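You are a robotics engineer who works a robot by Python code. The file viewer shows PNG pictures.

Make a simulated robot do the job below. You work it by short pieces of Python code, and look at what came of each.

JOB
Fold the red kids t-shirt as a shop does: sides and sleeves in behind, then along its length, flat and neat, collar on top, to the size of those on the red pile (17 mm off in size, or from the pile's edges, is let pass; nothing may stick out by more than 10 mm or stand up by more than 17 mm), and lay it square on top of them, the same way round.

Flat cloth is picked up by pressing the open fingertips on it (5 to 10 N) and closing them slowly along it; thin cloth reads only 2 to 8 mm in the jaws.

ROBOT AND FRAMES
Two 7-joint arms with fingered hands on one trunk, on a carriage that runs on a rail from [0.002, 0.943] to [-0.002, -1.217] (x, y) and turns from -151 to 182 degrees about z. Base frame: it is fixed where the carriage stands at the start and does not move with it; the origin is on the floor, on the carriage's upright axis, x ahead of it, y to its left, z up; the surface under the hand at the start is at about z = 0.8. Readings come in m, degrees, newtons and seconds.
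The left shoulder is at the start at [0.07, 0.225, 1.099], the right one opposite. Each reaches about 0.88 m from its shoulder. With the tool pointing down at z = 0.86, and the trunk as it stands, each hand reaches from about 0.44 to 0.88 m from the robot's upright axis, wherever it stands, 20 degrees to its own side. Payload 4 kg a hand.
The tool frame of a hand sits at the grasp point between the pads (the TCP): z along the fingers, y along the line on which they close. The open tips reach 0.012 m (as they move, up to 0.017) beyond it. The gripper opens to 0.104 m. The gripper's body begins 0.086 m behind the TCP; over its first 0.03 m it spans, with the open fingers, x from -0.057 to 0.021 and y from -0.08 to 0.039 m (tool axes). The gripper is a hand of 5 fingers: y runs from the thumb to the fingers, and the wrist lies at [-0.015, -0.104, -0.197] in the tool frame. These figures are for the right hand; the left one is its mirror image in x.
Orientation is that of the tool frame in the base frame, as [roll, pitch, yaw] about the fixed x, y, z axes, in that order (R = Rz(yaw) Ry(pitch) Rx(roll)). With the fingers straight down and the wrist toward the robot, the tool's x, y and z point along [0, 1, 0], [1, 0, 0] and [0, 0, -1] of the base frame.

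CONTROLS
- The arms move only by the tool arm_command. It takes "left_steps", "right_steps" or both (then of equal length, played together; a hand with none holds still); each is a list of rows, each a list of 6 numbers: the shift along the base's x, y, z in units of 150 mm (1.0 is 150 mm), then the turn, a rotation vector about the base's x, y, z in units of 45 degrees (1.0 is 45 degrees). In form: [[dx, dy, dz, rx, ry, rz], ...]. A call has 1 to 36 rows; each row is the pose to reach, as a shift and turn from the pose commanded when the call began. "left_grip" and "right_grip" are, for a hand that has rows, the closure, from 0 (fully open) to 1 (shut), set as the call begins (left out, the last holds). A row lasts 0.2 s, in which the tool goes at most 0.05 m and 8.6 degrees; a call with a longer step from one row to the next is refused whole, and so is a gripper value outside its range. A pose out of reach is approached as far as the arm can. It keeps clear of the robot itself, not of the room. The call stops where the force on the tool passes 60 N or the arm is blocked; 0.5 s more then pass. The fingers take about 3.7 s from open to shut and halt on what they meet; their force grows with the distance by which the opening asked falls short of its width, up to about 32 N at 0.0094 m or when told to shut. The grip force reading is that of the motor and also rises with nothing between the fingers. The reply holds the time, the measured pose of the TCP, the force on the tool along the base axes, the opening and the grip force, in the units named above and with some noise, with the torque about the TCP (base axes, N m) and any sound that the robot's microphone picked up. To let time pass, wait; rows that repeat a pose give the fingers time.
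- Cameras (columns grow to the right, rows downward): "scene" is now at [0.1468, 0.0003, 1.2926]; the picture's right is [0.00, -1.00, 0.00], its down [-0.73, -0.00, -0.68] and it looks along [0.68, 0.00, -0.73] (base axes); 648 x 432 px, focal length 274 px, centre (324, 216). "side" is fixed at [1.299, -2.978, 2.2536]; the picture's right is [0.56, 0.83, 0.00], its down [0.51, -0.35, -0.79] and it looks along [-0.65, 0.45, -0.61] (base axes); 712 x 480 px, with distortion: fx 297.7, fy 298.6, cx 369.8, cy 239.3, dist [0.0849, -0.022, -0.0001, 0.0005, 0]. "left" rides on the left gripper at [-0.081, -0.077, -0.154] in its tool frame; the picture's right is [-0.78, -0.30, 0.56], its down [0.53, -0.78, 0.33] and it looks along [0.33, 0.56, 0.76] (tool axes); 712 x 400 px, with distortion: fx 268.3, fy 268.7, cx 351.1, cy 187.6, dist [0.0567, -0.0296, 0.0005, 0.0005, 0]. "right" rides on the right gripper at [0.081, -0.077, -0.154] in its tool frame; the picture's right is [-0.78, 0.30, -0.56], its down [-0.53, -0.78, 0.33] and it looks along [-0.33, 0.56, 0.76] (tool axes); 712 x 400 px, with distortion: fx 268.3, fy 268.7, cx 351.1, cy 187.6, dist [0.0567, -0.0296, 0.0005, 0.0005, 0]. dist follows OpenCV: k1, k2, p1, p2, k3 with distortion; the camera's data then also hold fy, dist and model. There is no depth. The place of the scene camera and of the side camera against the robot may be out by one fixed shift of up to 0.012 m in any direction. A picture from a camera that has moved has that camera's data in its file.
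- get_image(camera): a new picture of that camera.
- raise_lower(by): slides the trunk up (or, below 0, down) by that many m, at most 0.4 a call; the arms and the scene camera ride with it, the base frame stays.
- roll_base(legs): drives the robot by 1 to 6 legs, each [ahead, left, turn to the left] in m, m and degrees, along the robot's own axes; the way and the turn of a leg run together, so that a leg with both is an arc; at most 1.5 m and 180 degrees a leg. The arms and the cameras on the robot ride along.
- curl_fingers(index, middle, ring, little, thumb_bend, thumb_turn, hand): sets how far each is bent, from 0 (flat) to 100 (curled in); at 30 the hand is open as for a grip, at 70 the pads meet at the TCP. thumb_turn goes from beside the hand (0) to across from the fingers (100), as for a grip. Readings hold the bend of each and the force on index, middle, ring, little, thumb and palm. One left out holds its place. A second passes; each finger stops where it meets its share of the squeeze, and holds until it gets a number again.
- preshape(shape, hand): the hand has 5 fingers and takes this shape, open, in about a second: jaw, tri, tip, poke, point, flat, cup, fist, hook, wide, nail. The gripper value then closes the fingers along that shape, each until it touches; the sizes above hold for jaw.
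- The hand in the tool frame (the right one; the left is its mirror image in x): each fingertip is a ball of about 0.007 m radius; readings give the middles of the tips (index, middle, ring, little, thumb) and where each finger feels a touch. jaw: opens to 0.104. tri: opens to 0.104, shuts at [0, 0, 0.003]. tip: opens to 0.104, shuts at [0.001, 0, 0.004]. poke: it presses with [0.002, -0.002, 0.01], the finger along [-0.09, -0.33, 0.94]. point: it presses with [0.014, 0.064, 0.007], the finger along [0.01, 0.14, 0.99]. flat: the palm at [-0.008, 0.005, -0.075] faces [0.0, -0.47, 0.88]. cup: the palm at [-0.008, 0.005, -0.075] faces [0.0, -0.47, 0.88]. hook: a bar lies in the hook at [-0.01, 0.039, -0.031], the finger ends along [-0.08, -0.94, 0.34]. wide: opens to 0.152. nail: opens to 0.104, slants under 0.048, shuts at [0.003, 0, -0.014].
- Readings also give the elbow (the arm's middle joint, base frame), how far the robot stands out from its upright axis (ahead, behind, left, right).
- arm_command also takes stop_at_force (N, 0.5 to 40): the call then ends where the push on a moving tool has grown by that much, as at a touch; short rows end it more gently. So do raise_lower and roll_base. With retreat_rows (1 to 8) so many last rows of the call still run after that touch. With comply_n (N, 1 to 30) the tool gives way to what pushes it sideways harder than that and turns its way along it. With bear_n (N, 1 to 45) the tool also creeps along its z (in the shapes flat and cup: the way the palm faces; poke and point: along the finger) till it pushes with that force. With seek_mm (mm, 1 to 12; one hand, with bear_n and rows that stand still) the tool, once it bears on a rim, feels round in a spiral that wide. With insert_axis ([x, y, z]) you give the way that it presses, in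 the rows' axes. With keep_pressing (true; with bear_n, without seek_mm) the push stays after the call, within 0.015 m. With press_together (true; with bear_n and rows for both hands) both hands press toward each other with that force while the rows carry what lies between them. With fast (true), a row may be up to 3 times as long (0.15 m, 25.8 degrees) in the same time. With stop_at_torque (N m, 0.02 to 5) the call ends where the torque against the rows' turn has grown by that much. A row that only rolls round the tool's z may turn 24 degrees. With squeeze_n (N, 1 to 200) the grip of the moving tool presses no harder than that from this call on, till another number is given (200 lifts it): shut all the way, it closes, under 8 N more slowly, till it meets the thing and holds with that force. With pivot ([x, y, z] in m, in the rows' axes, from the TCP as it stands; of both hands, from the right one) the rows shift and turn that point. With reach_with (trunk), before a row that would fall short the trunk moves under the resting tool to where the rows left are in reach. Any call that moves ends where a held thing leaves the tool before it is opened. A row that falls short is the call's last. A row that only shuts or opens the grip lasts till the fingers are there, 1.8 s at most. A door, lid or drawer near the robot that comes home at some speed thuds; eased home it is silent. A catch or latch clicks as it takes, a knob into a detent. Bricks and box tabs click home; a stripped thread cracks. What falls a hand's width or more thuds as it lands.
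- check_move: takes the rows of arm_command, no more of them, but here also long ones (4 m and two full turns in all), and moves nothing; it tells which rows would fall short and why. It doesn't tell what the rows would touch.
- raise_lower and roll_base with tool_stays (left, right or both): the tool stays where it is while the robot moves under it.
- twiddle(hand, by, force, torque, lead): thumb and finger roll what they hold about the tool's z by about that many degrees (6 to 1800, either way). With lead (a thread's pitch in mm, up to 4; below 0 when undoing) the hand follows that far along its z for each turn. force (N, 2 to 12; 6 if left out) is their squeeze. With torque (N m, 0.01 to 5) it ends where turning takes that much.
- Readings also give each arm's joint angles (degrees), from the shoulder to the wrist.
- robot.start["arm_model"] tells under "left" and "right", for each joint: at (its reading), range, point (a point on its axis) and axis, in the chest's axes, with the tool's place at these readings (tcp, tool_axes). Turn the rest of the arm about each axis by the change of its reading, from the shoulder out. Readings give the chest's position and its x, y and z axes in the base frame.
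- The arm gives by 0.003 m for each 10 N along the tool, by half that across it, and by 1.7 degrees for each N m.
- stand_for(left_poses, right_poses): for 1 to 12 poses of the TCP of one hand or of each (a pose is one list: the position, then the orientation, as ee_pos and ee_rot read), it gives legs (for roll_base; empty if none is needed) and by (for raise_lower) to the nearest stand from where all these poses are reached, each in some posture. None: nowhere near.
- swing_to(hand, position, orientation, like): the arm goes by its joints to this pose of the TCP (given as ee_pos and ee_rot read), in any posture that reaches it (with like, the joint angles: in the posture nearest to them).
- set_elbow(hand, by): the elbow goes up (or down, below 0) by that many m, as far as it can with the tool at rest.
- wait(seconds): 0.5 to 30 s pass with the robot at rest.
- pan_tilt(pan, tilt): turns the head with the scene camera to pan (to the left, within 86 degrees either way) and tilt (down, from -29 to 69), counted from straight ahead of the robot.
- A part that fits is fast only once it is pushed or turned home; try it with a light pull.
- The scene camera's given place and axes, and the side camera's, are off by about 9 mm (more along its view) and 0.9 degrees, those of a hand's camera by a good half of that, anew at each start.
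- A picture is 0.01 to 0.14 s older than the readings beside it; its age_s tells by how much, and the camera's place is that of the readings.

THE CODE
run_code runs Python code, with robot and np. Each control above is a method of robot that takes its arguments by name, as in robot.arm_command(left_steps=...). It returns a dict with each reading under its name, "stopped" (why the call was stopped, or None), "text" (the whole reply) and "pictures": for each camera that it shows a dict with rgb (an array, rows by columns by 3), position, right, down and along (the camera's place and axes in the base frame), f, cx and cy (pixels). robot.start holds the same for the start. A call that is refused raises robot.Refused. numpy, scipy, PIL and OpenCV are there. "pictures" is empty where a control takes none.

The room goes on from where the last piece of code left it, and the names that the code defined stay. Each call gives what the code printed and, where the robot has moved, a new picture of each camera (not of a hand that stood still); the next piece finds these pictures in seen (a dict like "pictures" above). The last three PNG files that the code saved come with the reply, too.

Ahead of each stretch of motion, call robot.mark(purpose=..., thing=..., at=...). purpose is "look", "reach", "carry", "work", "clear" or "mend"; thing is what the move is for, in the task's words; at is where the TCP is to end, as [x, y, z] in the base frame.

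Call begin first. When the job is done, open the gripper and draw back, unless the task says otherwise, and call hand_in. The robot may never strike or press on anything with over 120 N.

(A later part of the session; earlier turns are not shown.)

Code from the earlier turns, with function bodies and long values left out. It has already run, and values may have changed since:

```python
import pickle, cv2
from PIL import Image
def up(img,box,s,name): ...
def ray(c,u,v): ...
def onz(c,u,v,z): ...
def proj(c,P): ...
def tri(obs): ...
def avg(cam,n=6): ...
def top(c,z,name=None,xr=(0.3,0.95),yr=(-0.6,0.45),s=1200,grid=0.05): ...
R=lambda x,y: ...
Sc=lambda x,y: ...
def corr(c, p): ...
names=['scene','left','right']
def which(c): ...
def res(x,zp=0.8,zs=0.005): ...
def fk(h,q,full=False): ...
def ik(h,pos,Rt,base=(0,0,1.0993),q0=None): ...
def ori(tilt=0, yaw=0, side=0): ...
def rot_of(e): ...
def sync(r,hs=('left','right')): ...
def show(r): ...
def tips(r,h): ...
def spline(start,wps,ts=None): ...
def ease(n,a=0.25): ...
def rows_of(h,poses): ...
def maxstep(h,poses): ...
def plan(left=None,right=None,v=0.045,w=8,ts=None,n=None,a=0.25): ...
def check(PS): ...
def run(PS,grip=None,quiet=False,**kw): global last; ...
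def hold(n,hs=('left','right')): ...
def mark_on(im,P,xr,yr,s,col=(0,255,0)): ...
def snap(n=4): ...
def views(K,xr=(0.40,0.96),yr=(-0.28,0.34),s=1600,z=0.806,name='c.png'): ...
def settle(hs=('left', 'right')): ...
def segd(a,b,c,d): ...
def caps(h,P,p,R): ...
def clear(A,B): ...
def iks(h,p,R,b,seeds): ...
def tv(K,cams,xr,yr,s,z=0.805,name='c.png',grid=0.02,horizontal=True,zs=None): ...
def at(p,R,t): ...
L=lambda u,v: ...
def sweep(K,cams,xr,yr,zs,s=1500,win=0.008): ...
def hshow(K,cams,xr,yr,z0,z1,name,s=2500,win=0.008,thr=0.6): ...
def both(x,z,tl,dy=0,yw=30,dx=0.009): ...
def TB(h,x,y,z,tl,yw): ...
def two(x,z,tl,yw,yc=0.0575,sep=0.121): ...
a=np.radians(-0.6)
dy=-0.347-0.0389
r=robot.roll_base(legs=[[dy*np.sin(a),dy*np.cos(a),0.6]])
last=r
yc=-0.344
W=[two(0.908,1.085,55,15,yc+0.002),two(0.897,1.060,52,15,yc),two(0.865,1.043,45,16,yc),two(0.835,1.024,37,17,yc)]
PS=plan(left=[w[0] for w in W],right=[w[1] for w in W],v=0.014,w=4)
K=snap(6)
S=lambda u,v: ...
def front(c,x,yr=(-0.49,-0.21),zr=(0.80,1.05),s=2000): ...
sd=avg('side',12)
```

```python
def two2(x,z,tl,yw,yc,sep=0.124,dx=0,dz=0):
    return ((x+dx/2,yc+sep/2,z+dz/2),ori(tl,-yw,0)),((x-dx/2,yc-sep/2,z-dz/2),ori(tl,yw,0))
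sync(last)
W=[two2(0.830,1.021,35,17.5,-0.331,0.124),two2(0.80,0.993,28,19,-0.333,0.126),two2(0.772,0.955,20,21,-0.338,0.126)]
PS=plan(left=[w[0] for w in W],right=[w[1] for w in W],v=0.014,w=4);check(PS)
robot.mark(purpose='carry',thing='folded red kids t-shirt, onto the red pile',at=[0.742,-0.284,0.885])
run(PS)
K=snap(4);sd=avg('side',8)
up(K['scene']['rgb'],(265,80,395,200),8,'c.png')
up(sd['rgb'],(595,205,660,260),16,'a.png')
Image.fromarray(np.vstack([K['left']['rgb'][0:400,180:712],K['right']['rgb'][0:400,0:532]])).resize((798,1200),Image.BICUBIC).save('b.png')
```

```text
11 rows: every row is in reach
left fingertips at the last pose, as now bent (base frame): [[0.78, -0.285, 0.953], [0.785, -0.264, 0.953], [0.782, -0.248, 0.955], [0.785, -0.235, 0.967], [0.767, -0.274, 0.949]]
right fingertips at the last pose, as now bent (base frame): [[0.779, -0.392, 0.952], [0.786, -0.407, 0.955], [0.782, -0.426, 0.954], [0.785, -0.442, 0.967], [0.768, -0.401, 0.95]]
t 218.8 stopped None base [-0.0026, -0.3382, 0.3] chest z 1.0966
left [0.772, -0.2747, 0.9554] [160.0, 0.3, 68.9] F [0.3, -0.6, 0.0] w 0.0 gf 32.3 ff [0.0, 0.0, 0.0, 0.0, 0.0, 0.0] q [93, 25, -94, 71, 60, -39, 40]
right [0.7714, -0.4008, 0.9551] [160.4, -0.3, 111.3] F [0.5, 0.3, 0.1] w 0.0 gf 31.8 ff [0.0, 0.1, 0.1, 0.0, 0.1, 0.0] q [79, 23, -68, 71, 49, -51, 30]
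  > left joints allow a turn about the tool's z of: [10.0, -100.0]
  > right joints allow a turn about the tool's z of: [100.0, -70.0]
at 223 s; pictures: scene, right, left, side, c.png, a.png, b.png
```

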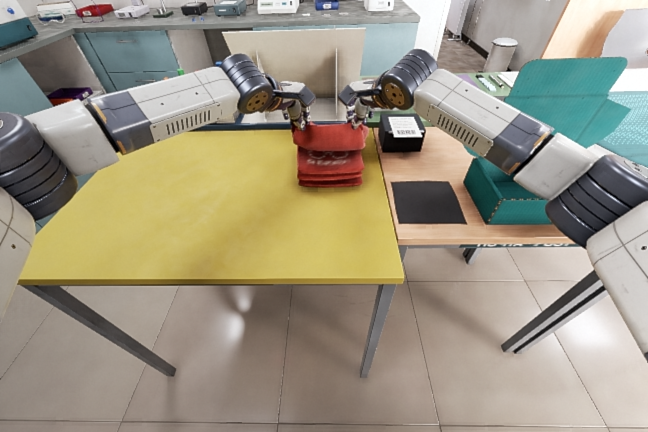

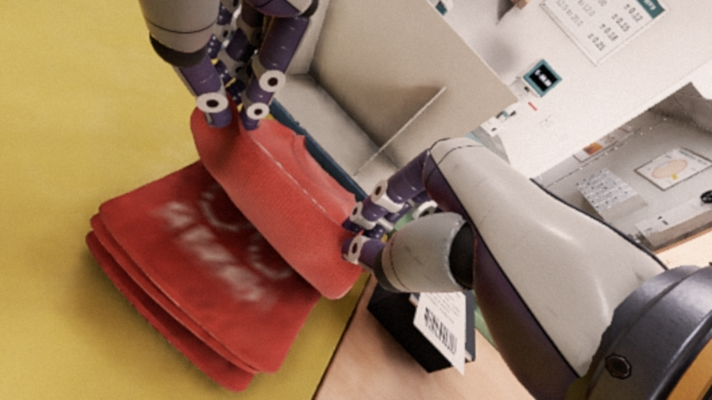

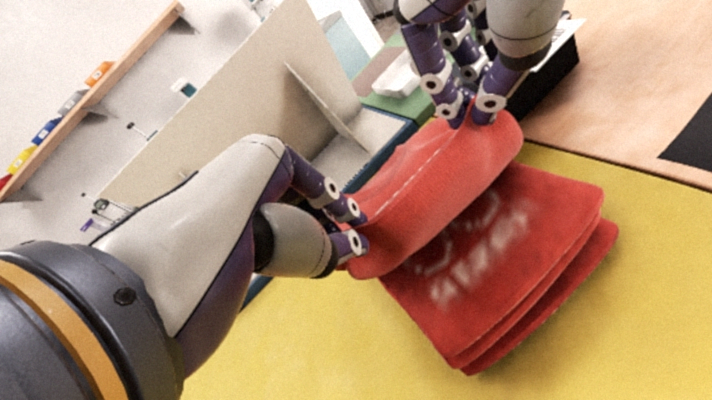

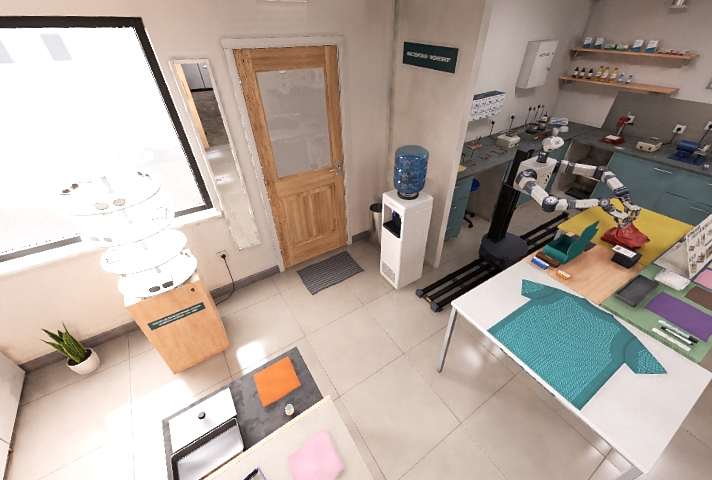

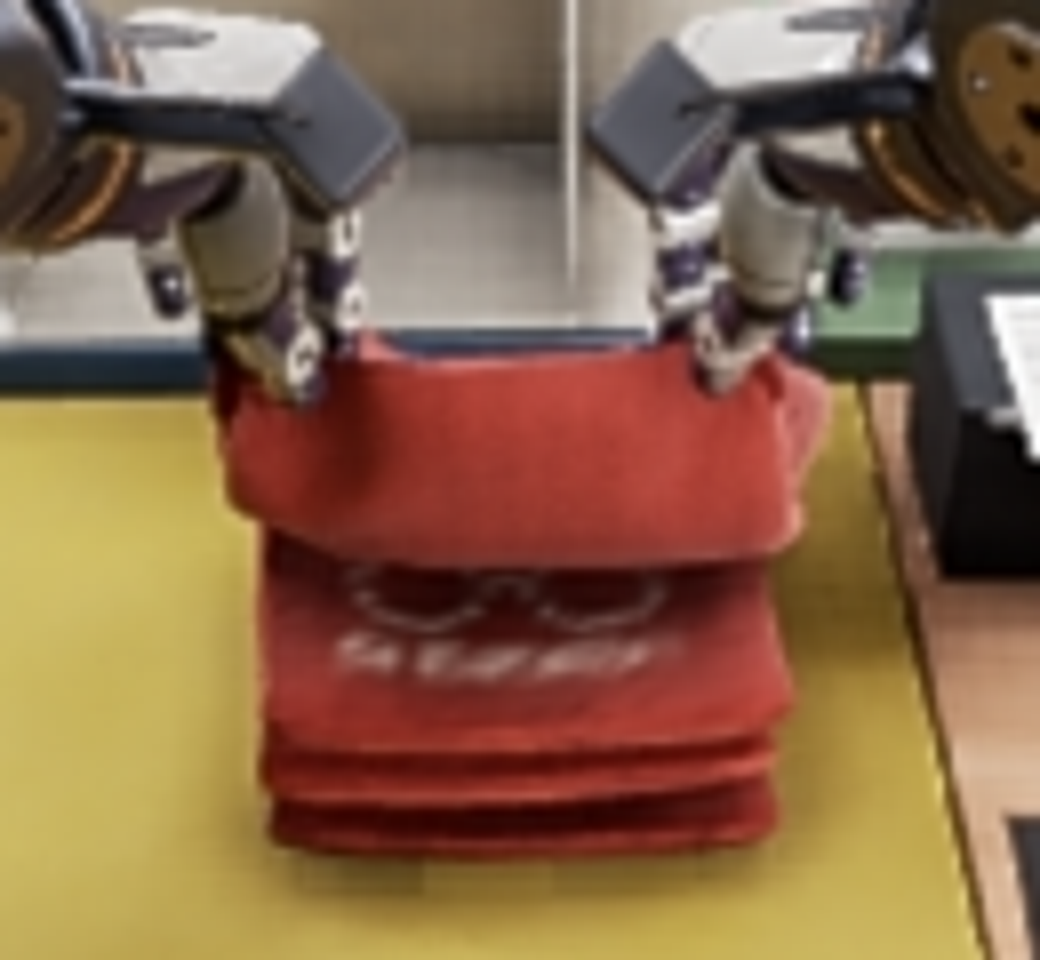

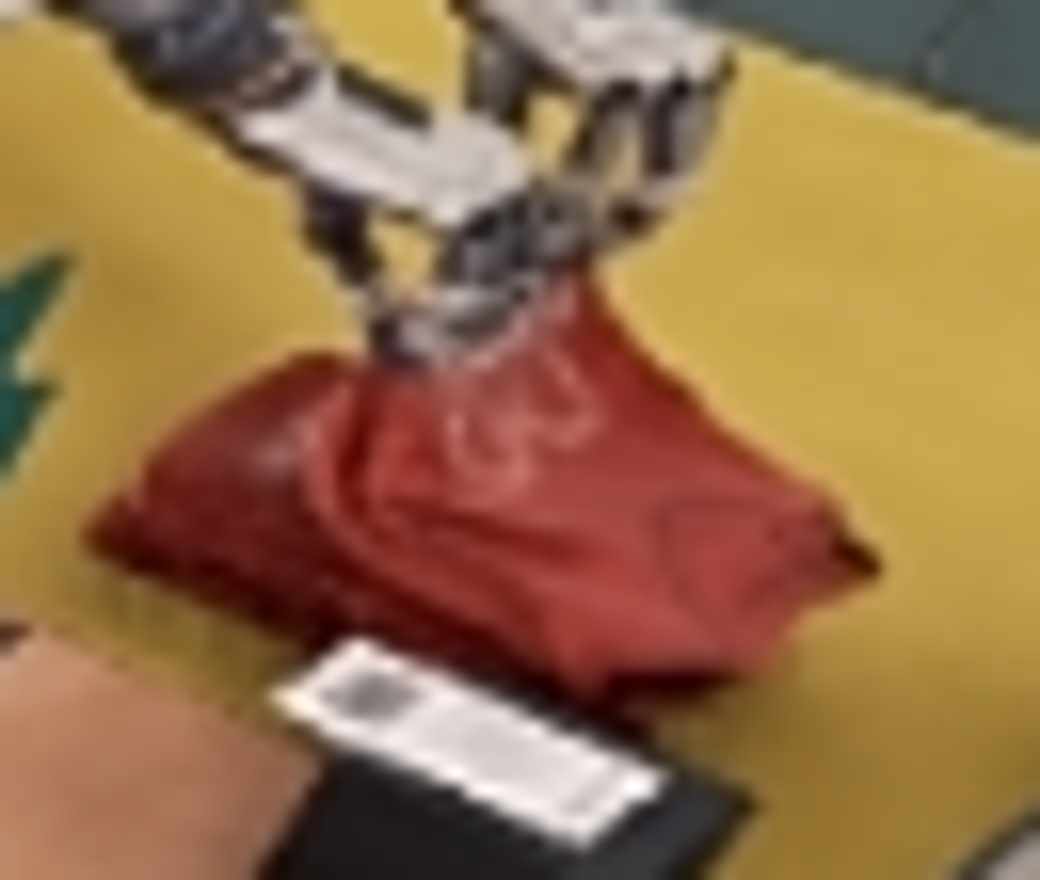

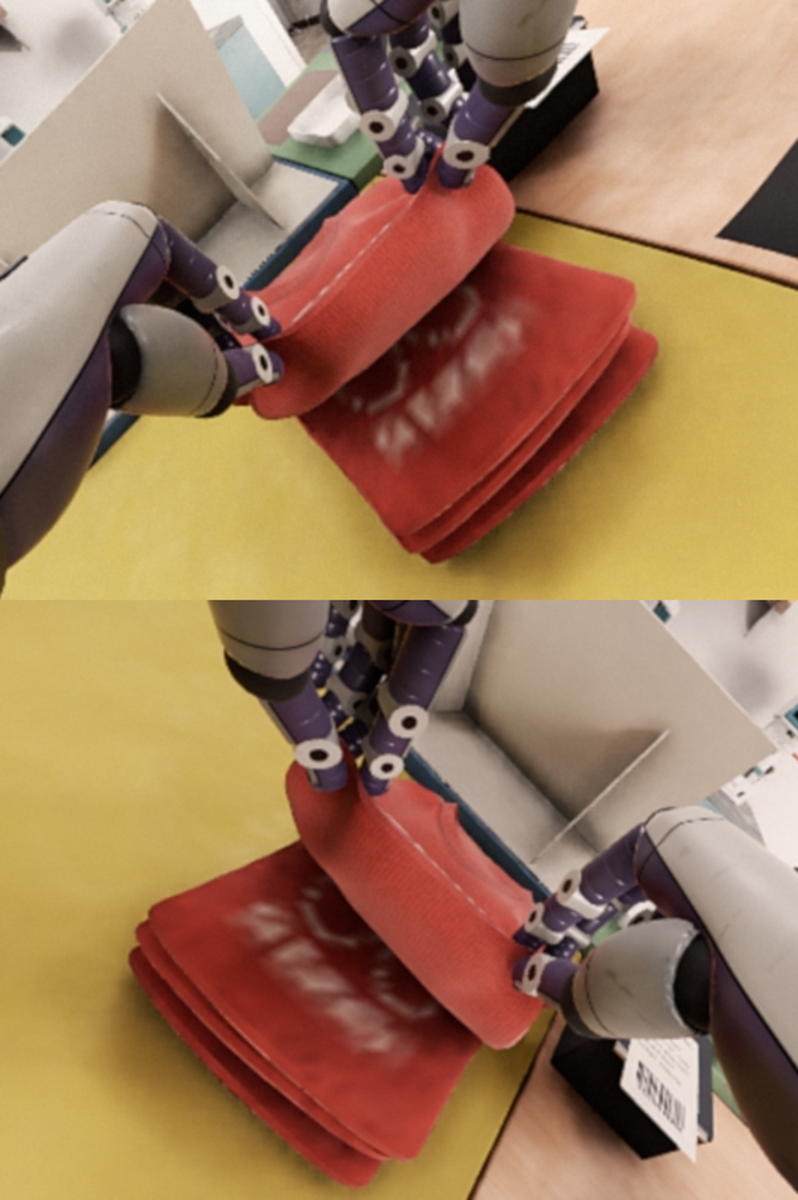

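```python
W=[two2(0.754,0.92,12,23,-0.342,0.126),two2(0.745,0.893,6,24,-0.344,0.126)]
PS=plan(left=[w[0] for w in W],right=[w[1] for w in W],v=0.014,w=4);check(PS)
run(PS)
K=snap(4);sd=avg('side',8)
up(K['scene']['rgb'],(265,90,395,200),8,'c.png')
up(sd['rgb'],(590,205,655,260),16,'a.png')
tv(K,['scene','left','right'],(0.68,0.99),(-0.49,-0.21),2000,z=0.875,name='b.png')
```

```text
7 rows: every row is in reach
left fingertips at the last pose, as now bent (base frame): [[0.751, -0.291, 0.888], [0.756, -0.27, 0.89], [0.756, -0.255, 0.893], [0.763, -0.242, 0.905], [0.737, -0.278, 0.888]]
right fingertips at the last pose, as now bent (base frame): [[0.751, -0.398, 0.888], [0.758, -0.413, 0.89], [0.756, -0.432, 0.892], [0.763, -0.446, 0.905], [0.74, -0.408, 0.89]]
t 225.6 stopped None base [-0.0026, -0.3382, 0.3] chest z 1.0957
left [0.7451, -0.2802, 0.8927] [174.3, 0.2, 66.0] F [0.0, -1.2, 0.7] w 0.0 gf 32.2 ff [0.0, 0.0, 0.0, 0.1, 0.1, 0.0] q [91, 21, -96, 64, 76, -46, 27]
right [0.7442, -0.4066, 0.894] [174.3, -0.1, 114.1] F [0.3, 0.7, 0.9] w 0.0 gf 32.1 ff [0.0, 0.0, 0.2, 0.0, 0.1, 0.0] q [78, 21, -70, 66, 59, -59, 21]
  > left joints allow a turn about the tool's z of: [50.0, -90.0]
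  > right joints allow a turn about the tool's z of: [90.0, -50.0]
at 226 s; pictures: scene, right, left, side, c.png, a.png, b.png
```

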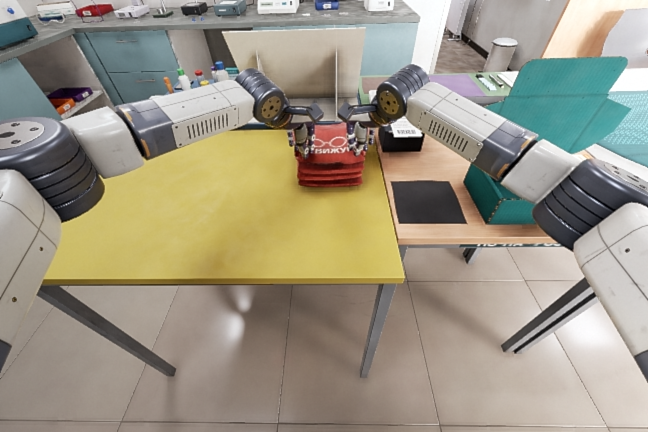

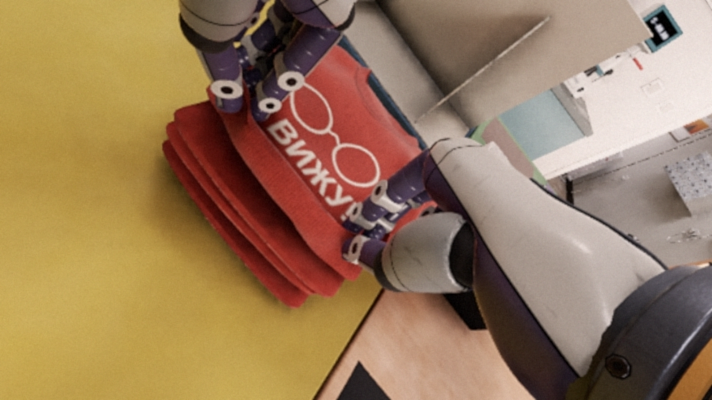

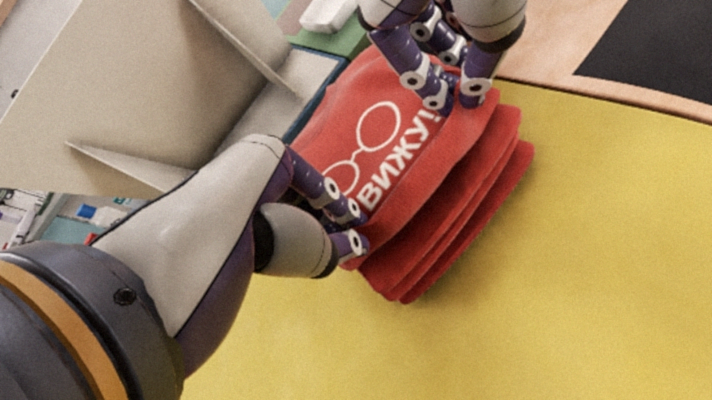

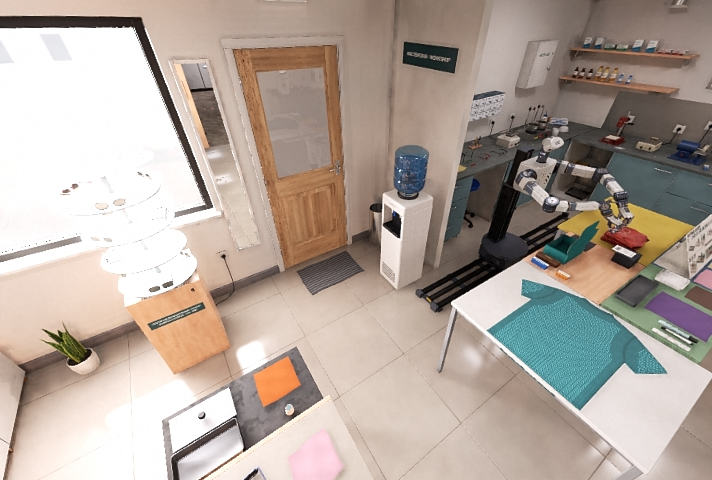

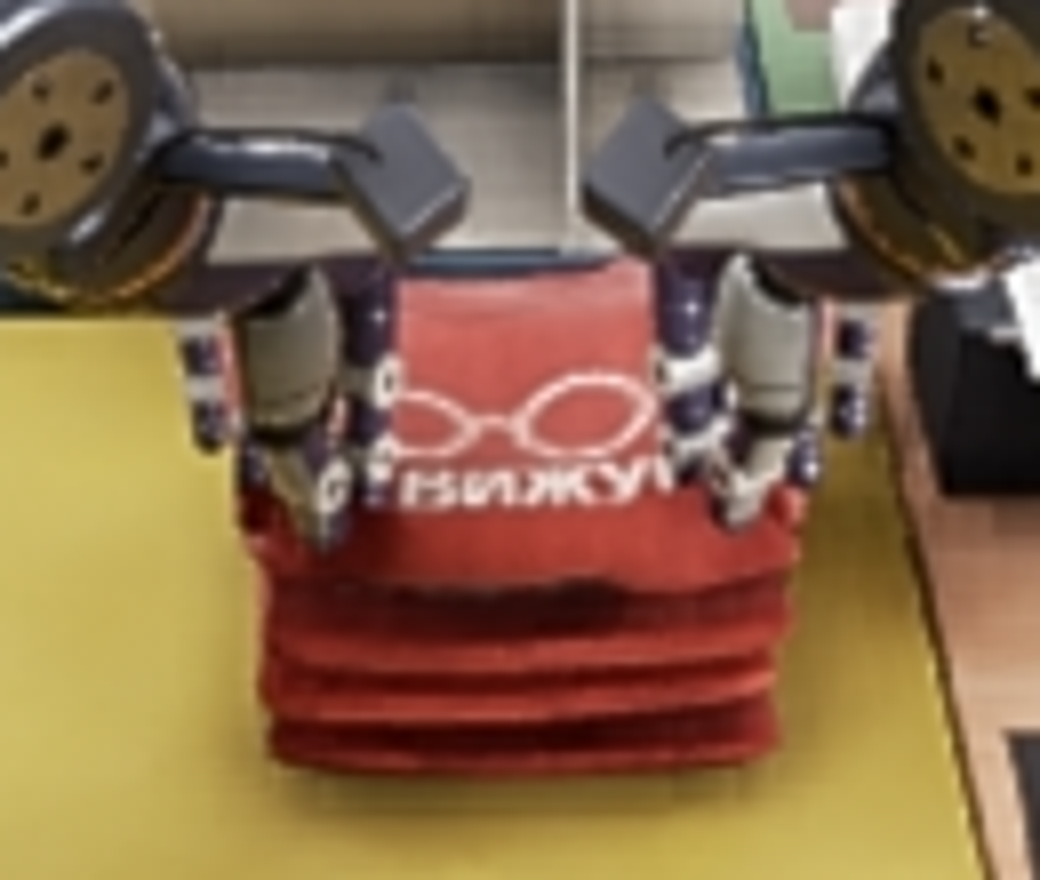

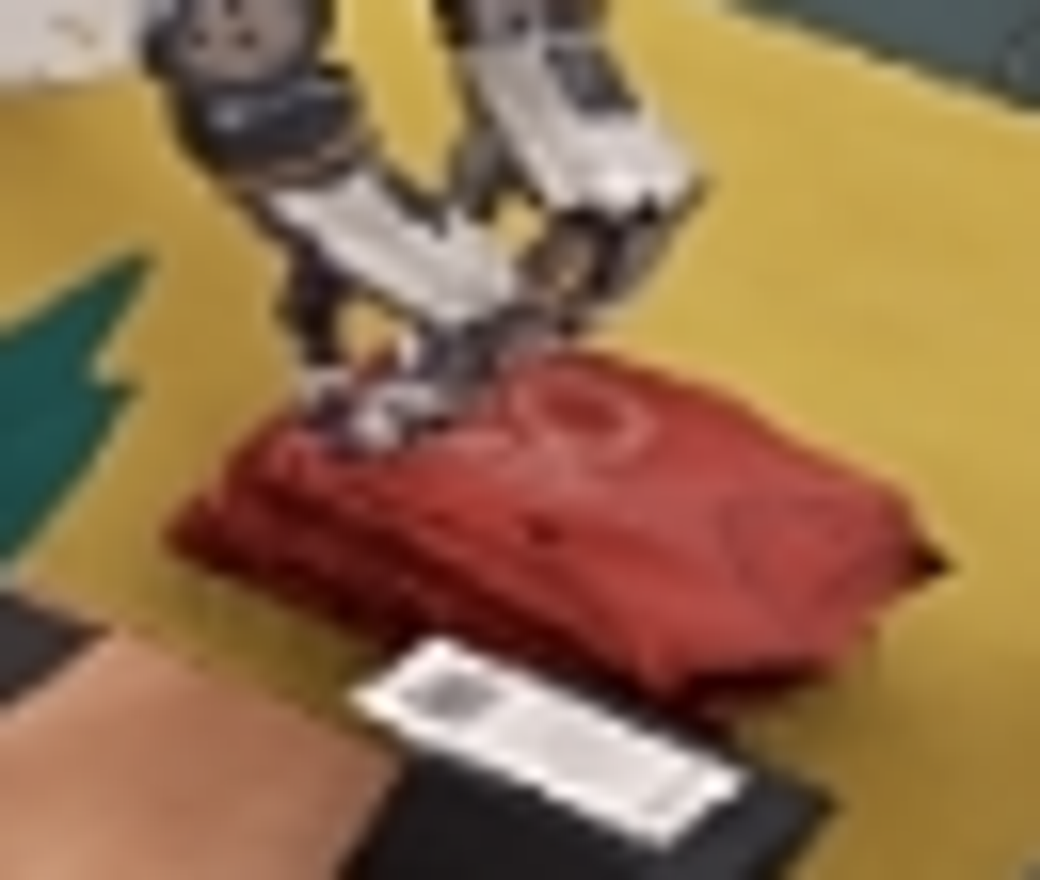

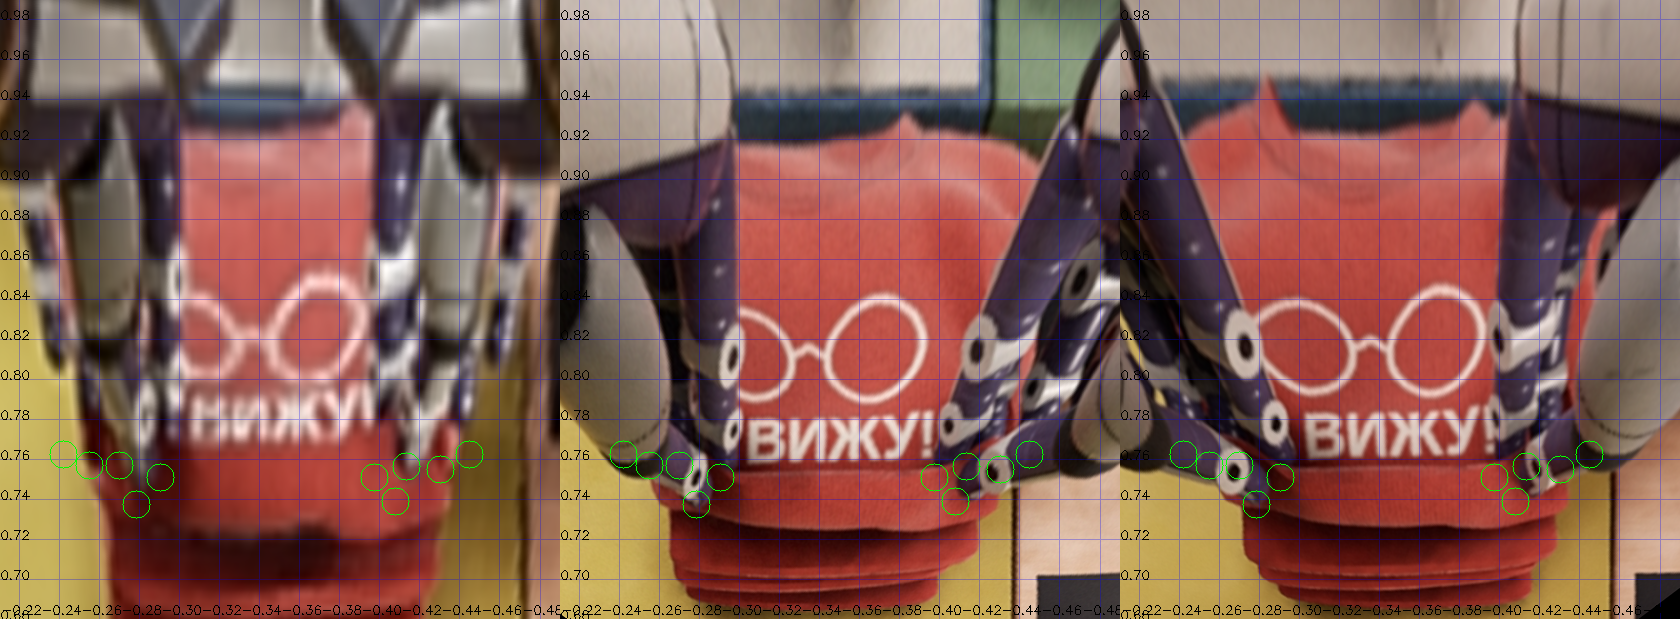

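```python
robot.mark(purpose='clear',thing='folded red kids t-shirt',at=[0.78,-0.21,0.98])
W=[two2(0.741,0.887,6,24,-0.344,0.126)]
run(plan(left=[w[0] for w in W],right=[w[1] for w in W],n=7,a=0),grip=0.63,quiet=True)
W=[two2(0.742,0.915,7,25,-0.344,0.132),two2(0.76,0.965,10,32,-0.346,0.20),two2(0.785,0.985,14,38,-0.348,0.28)]
PS=plan(left=[w[0] for w in W],right=[w[1] for w in W]);check(PS);run(PS)
K=snap(5);sd=avg('side',8)
up(K['scene']['rgb'],(265,90,395,200),8,'c.png')
Image.fromarray(np.vstack([K['left']['rgb'][0:330,200:640],K['right']['rgb'][0:330,70:510]])).resize((880,1320),Image.BICUBIC).save('a.png')
tv(K,['scene','left','right'],(0.68,0.99),(-0.49,-0.21),2000,z=0.872,name='b.png')
```

```text
5 rows: every row is in reach
left fingertips at the last pose, as now bent (base frame): [[0.802, -0.228, 0.987], [0.813, -0.216, 0.988], [0.822, -0.203, 0.99], [0.83, -0.189, 1.003], [0.765, -0.192, 0.976]]
right fingertips at the last pose, as now bent (base frame): [[0.802, -0.466, 0.988], [0.813, -0.48, 0.987], [0.821, -0.494, 0.991], [0.831, -0.506, 1.003], [0.764, -0.504, 0.975]]
t 229.2 stopped None base [-0.0026, -0.3382, 0.3] chest z 1.094
left [0.7845, -0.207, 0.9847] [166.1, 0.3, 52.0] F [0.3, -0.3, 0.0] w 0.0393 gf 0.1 ff [0.0, 0.0, 0.1, 0.0, 0.0, 0.1] q [92, 26, -82, 51, 99, -49, -17]
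right [0.784, -0.488, 0.9856] [166.2, -0.5, 127.7] F [0.1, -0.1, 0.3] w 0.0396 gf 0.1 ff [0.0, 0.0, 0.0, 0.0, 0.0, 0.0] q [83, 25, -59, 52, 81, -58, -17]
  > left joints allow a turn about the tool's z of: [20.0, -110.0]
  > right joints allow a turn about the tool's z of: [110.0, -30.0]
at 229 s; pictures: scene, right, left, side, c.png, a.png, b.png
```

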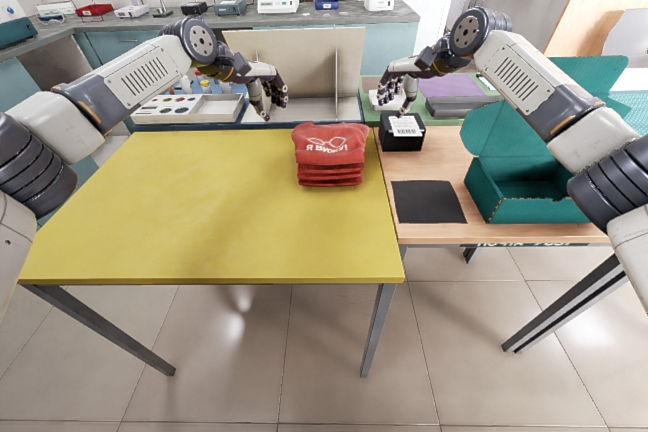

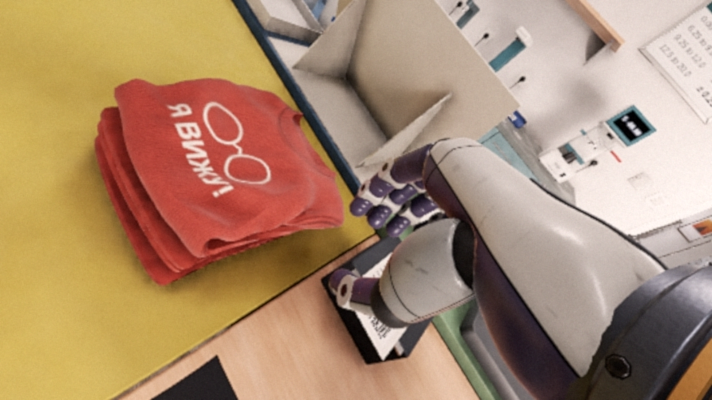

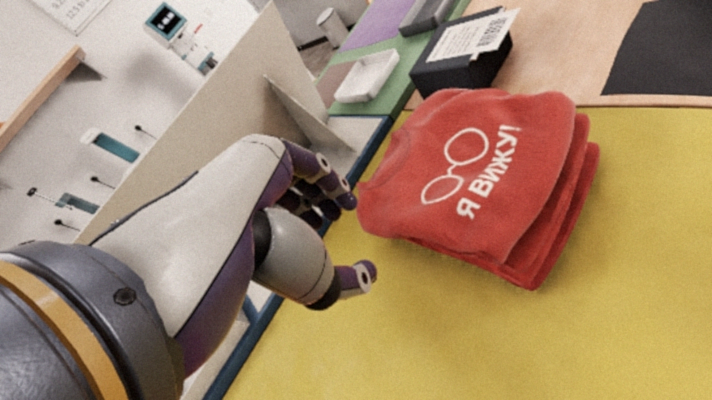

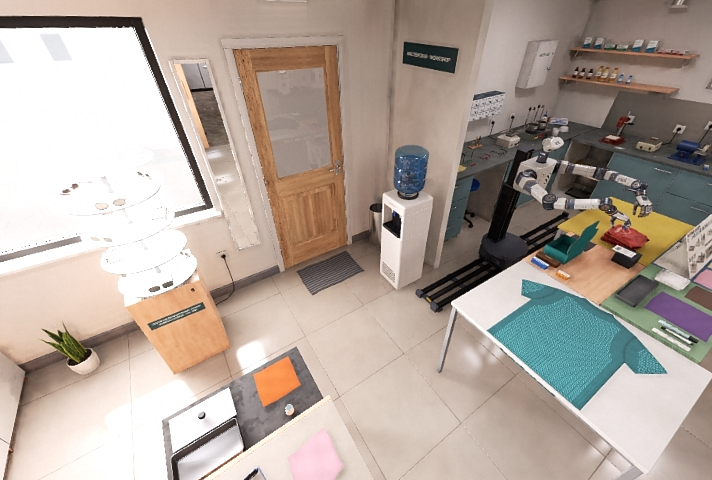

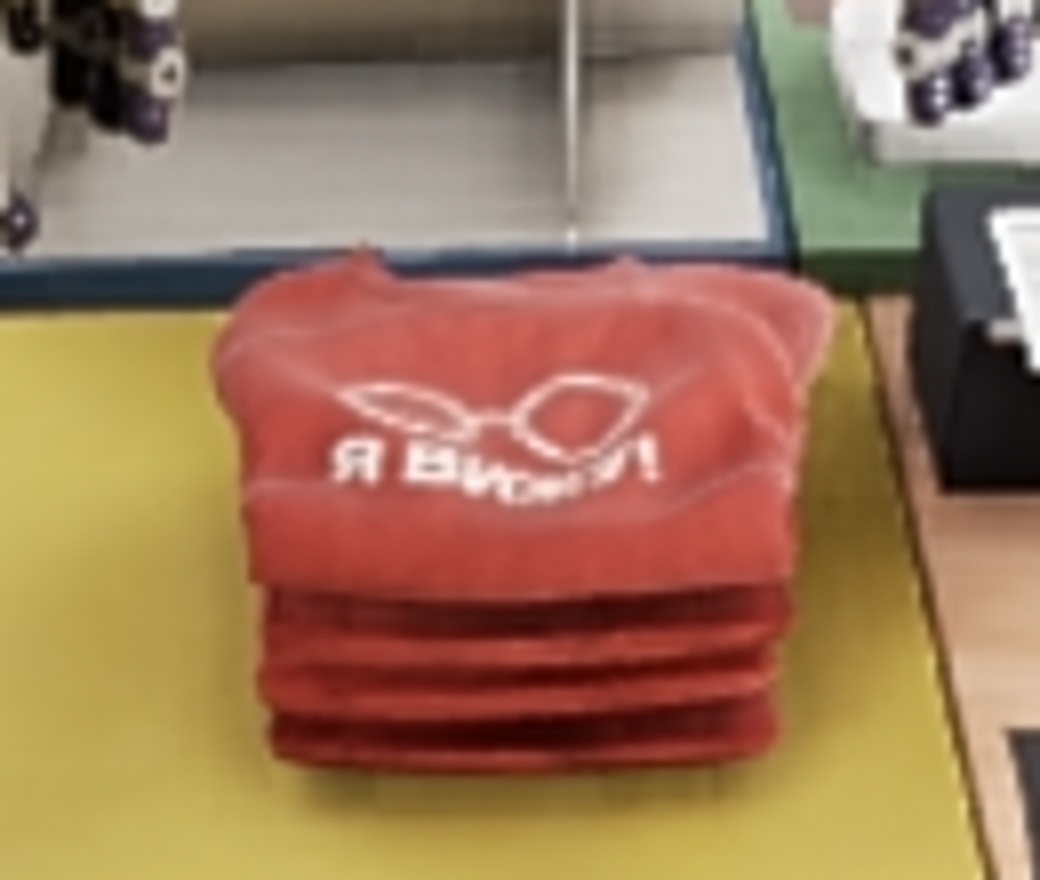

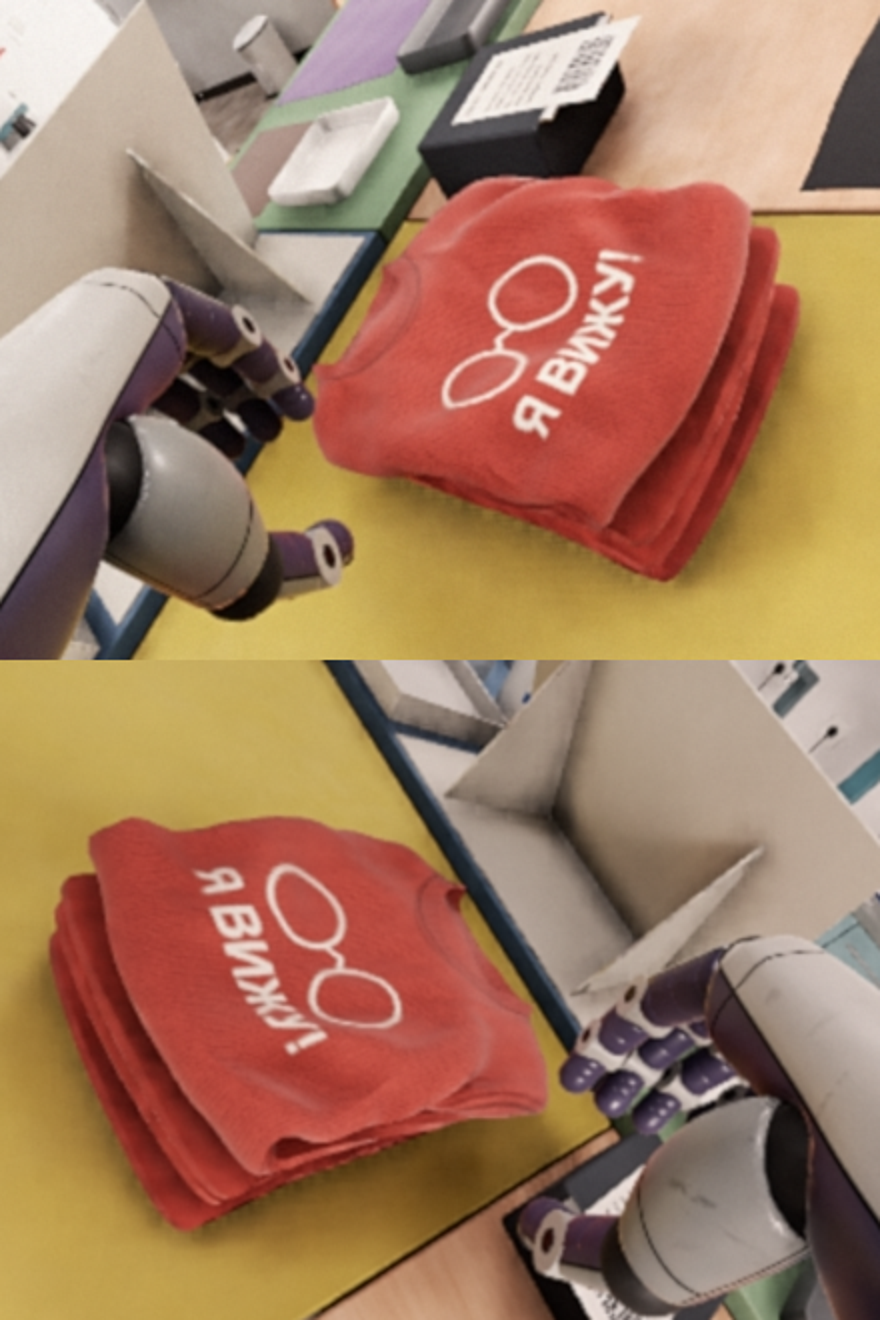

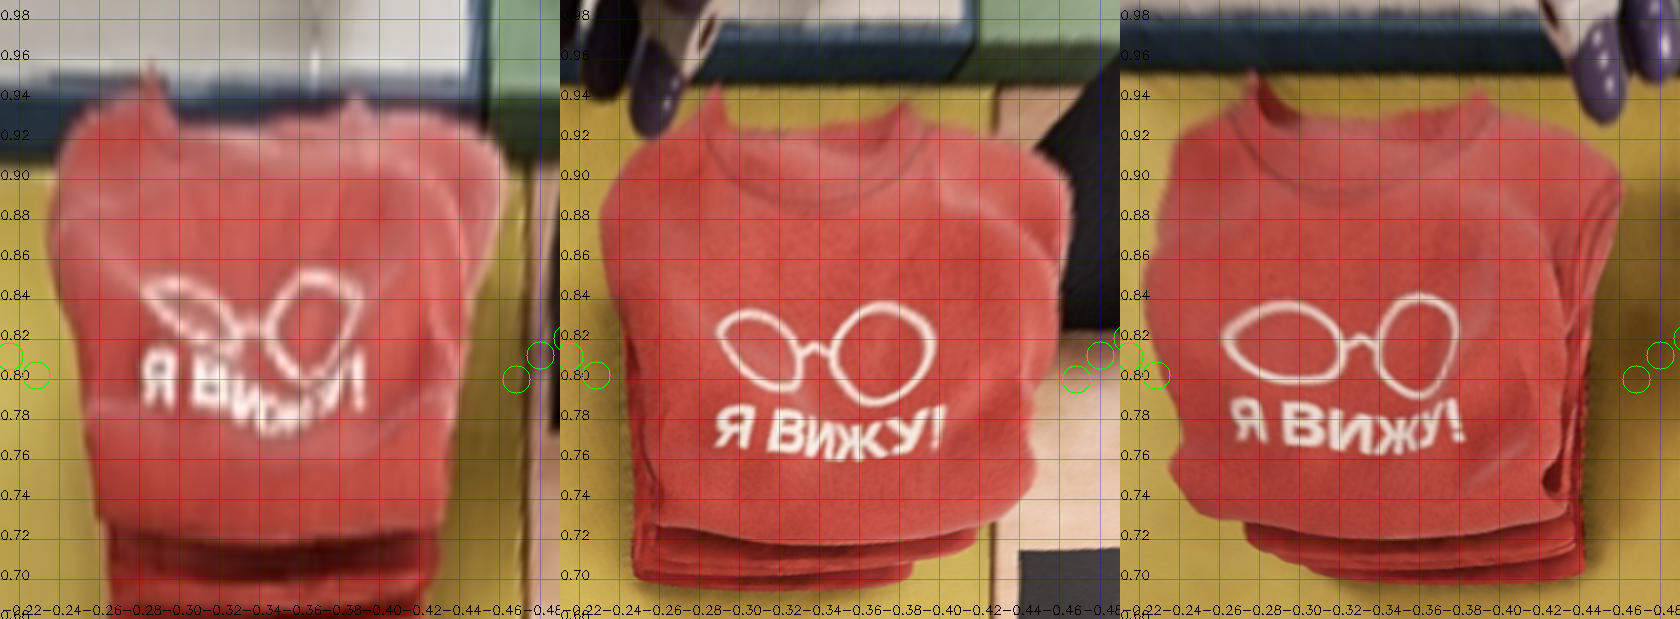

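```python
S=lambda u,v:(265+u/8-.5,90+v/8-.5)
print('right tip',tri([(K['right'],70+545/2,(1105-660)/2),(K['scene'],*S(830,318))]))
print('Lneck',tri([(K['right'],70+465/2,(888-660)/2),(K['left'],200+316/2,366/2),(K['scene'],*S(365,245))]))
print('Rneck',tri([(K['right'],70+528/2,(1008-660)/2),(K['left'],200+388/2,266/2),(K['scene'],*S(628,255))]))
print('box base corner',onz(K['scene'],383,152,0.80),'top corner',tri([(K['left'],200+420/2,148/2),(K['scene'],380.5,114)]))
up(K['right']['rgb'],(150,90,370,290),5,'a.png');up(K['left']['rgb'],(340,110,560,300),5,'b.png')
def pose(h,x,y,z,tl,yw,sd_=0): return ((x,y,z),ori(tl,-yw if h=='left' else yw,-sd_ if h=='left' else sd_))
WL=[pose('left',0.83,-0.197,0.915,34,26),pose('left',0.858,-0.205,0.875,43,21),pose('left',0.89,-0.242,0.871,44,20)]
WR=[pose('right',0.83,-0.485,0.915,34,26),pose('right',0.858,-0.478,0.875,43,21),pose('right',0.89,-0.447,0.871,44,20)]
PS=plan(left=WL,right=WR,v=0.025);check(PS)
```

```text
right tip (array([ 0.90849359, -0.4616541 ,  0.86470266]), [array([-0.4,  2. ]), array([-0.7, -0.6])])
Lneck (array([ 0.9391512 , -0.28725658,  0.87959579]), [array([-1.7,  1. ]), array([-1.8, -1.4]), array([-0.1,  0.1])])
Rneck (array([ 0.94368113, -0.38874239,  0.86825267]), [array([-1. , -0.1]), array([-1.8, -2. ]), array([-0.1,  1. ])])
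box base corner [ 0.88037522 -0.51253527  0.8       ] top corner (array([ 0.98140759, -0.50897549,  0.87252848]), [array([-0.6, -0.9]), array([-0.2,  0.6])])
11 rows: every row is in reach
left fingertips at the last pose, as now bent (base frame): [[0.908, -0.255, 0.886], [0.914, -0.239, 0.886], [0.918, -0.223, 0.889], [0.915, -0.206, 0.899], [0.873, -0.236, 0.85]]
right fingertips at the last pose, as now bent (base frame): [[0.908, -0.434, 0.886], [0.914, -0.45, 0.887], [0.916, -0.466, 0.889], [0.916, -0.483, 0.9], [0.872, -0.453, 0.849]]
at 229 s; pictures: scene, side, a.png, b.png
```

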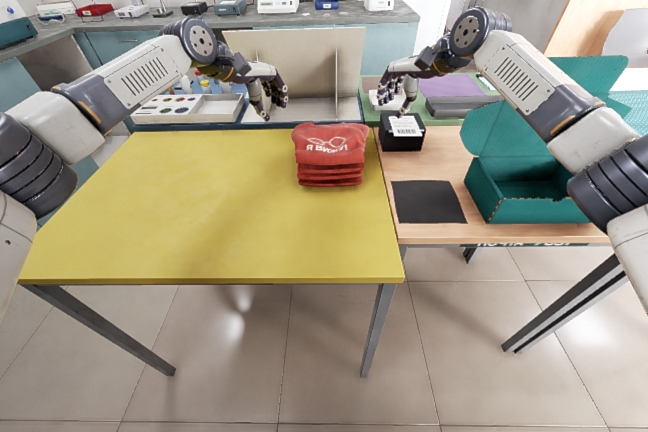

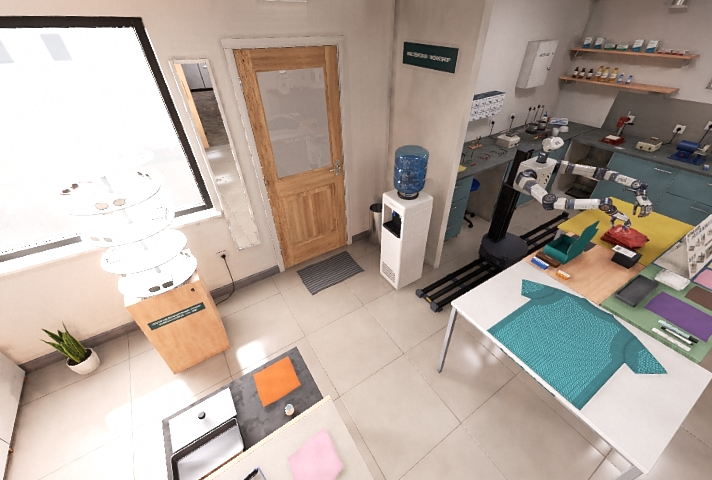

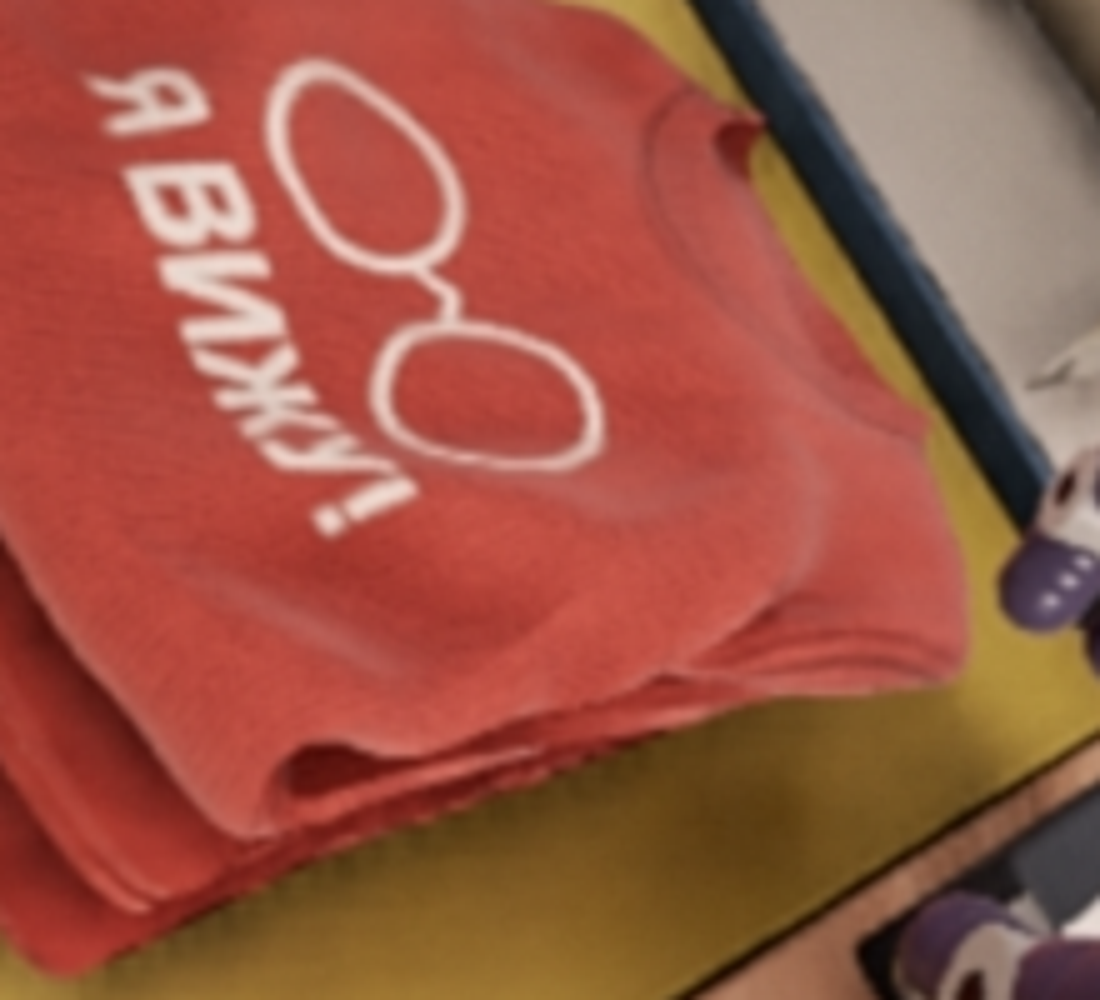

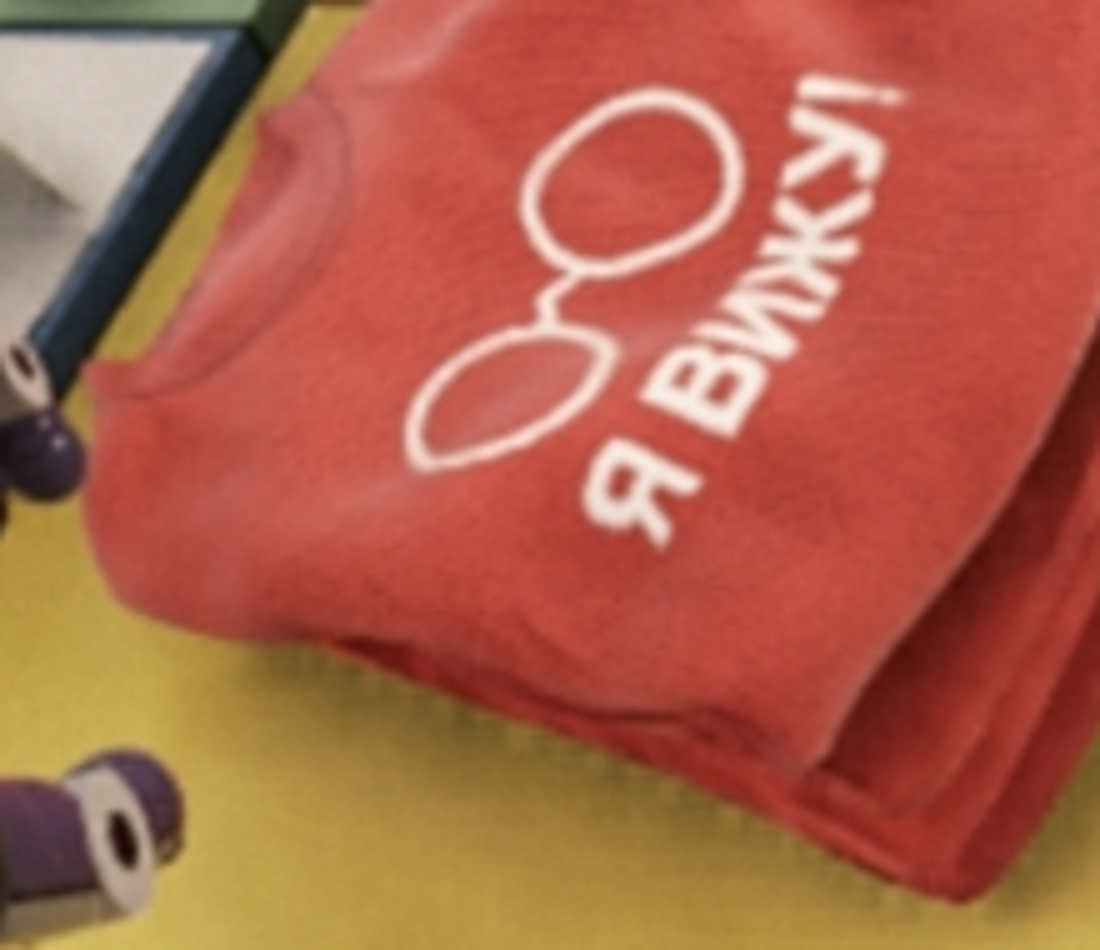

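```python
WL=[pose('left',0.825,-0.200,0.92,33,27),pose('left',0.862,-0.208,0.872,43,21)]
WR=[pose('right',0.825,-0.480,0.92,33,27),pose('right',0.862,-0.472,0.872,43,21)]
robot.mark(purpose='mend',thing='shoulders of the red kids t-shirt',at=[0.893,-0.242,0.870])
PS=plan(left=WL,right=WR,v=0.03);check(PS);run(PS,grip=0.5)
K=snap(4)
Image.fromarray(np.vstack([K['left']['rgb'][60:400,230:712],K['right']['rgb'][60:400,0:482]])).resize((964,1360),Image.BICUBIC).save('a.png')
up(K['scene']['rgb'],(255,90,405,200),7,'c.png')
print(np.round(tips(last,'left'),4),np.round(tips(last,'right'),4))
```

```text
8 rows: every row is in reach
left fingertips at the last pose, as now bent (base frame): [[0.88, -0.221, 0.887], [0.886, -0.205, 0.887], [0.891, -0.19, 0.89], [0.889, -0.173, 0.9], [0.845, -0.201, 0.851]]
right fingertips at the last pose, as now bent (base frame): [[0.88, -0.459, 0.887], [0.887, -0.474, 0.887], [0.889, -0.49, 0.89], [0.889, -0.507, 0.9], [0.844, -0.479, 0.851]]
t 231.2 stopped None base [-0.0027, -0.3382, 0.3] chest z 1.0965
left [0.8623, -0.2074, 0.8721] [137.0, 0.1, 68.8] F [0.2, -0.2, 0.3] w 0.0516 gf 0.0 ff [0.1, 0.0, 0.0, 0.0, 0.1, 0.0] q [68, 21, -70, 46, 49, -5, 19]
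right [0.8612, -0.4722, 0.872] [137.2, -0.4, 111.0] F [0.5, -0.2, 0.1] w 0.0498 gf 0.0 ff [0.0, 0.0, 0.1, 0.0, 0.0, 0.0] q [63, 20, -56, 48, 55, -10, 1]
  > left joints allow a turn about the tool's z of: [0.0, 0.0]
  > right joints allow a turn about the tool's z of: [0.0, 0.0]
[[ 0.8851 -0.2226  0.8916]
 [ 0.8917 -0.2069  0.8924]
 [ 0.8947 -0.191   0.8932]
 [ 0.8942 -0.1741  0.9044]
 [ 0.8408 -0.1989  0.8466]] [[ 0.8842 -0.4576  0.8915]
 [ 0.891  -0.4725  0.8916]
 [ 0.8938 -0.4889  0.8938]
 [ 0.8928 -0.5067  0.905 ]
 [ 0.8399 -0.48    0.8469]]
at 231 s; pictures: scene, right, left, side, a.png, c.png
```

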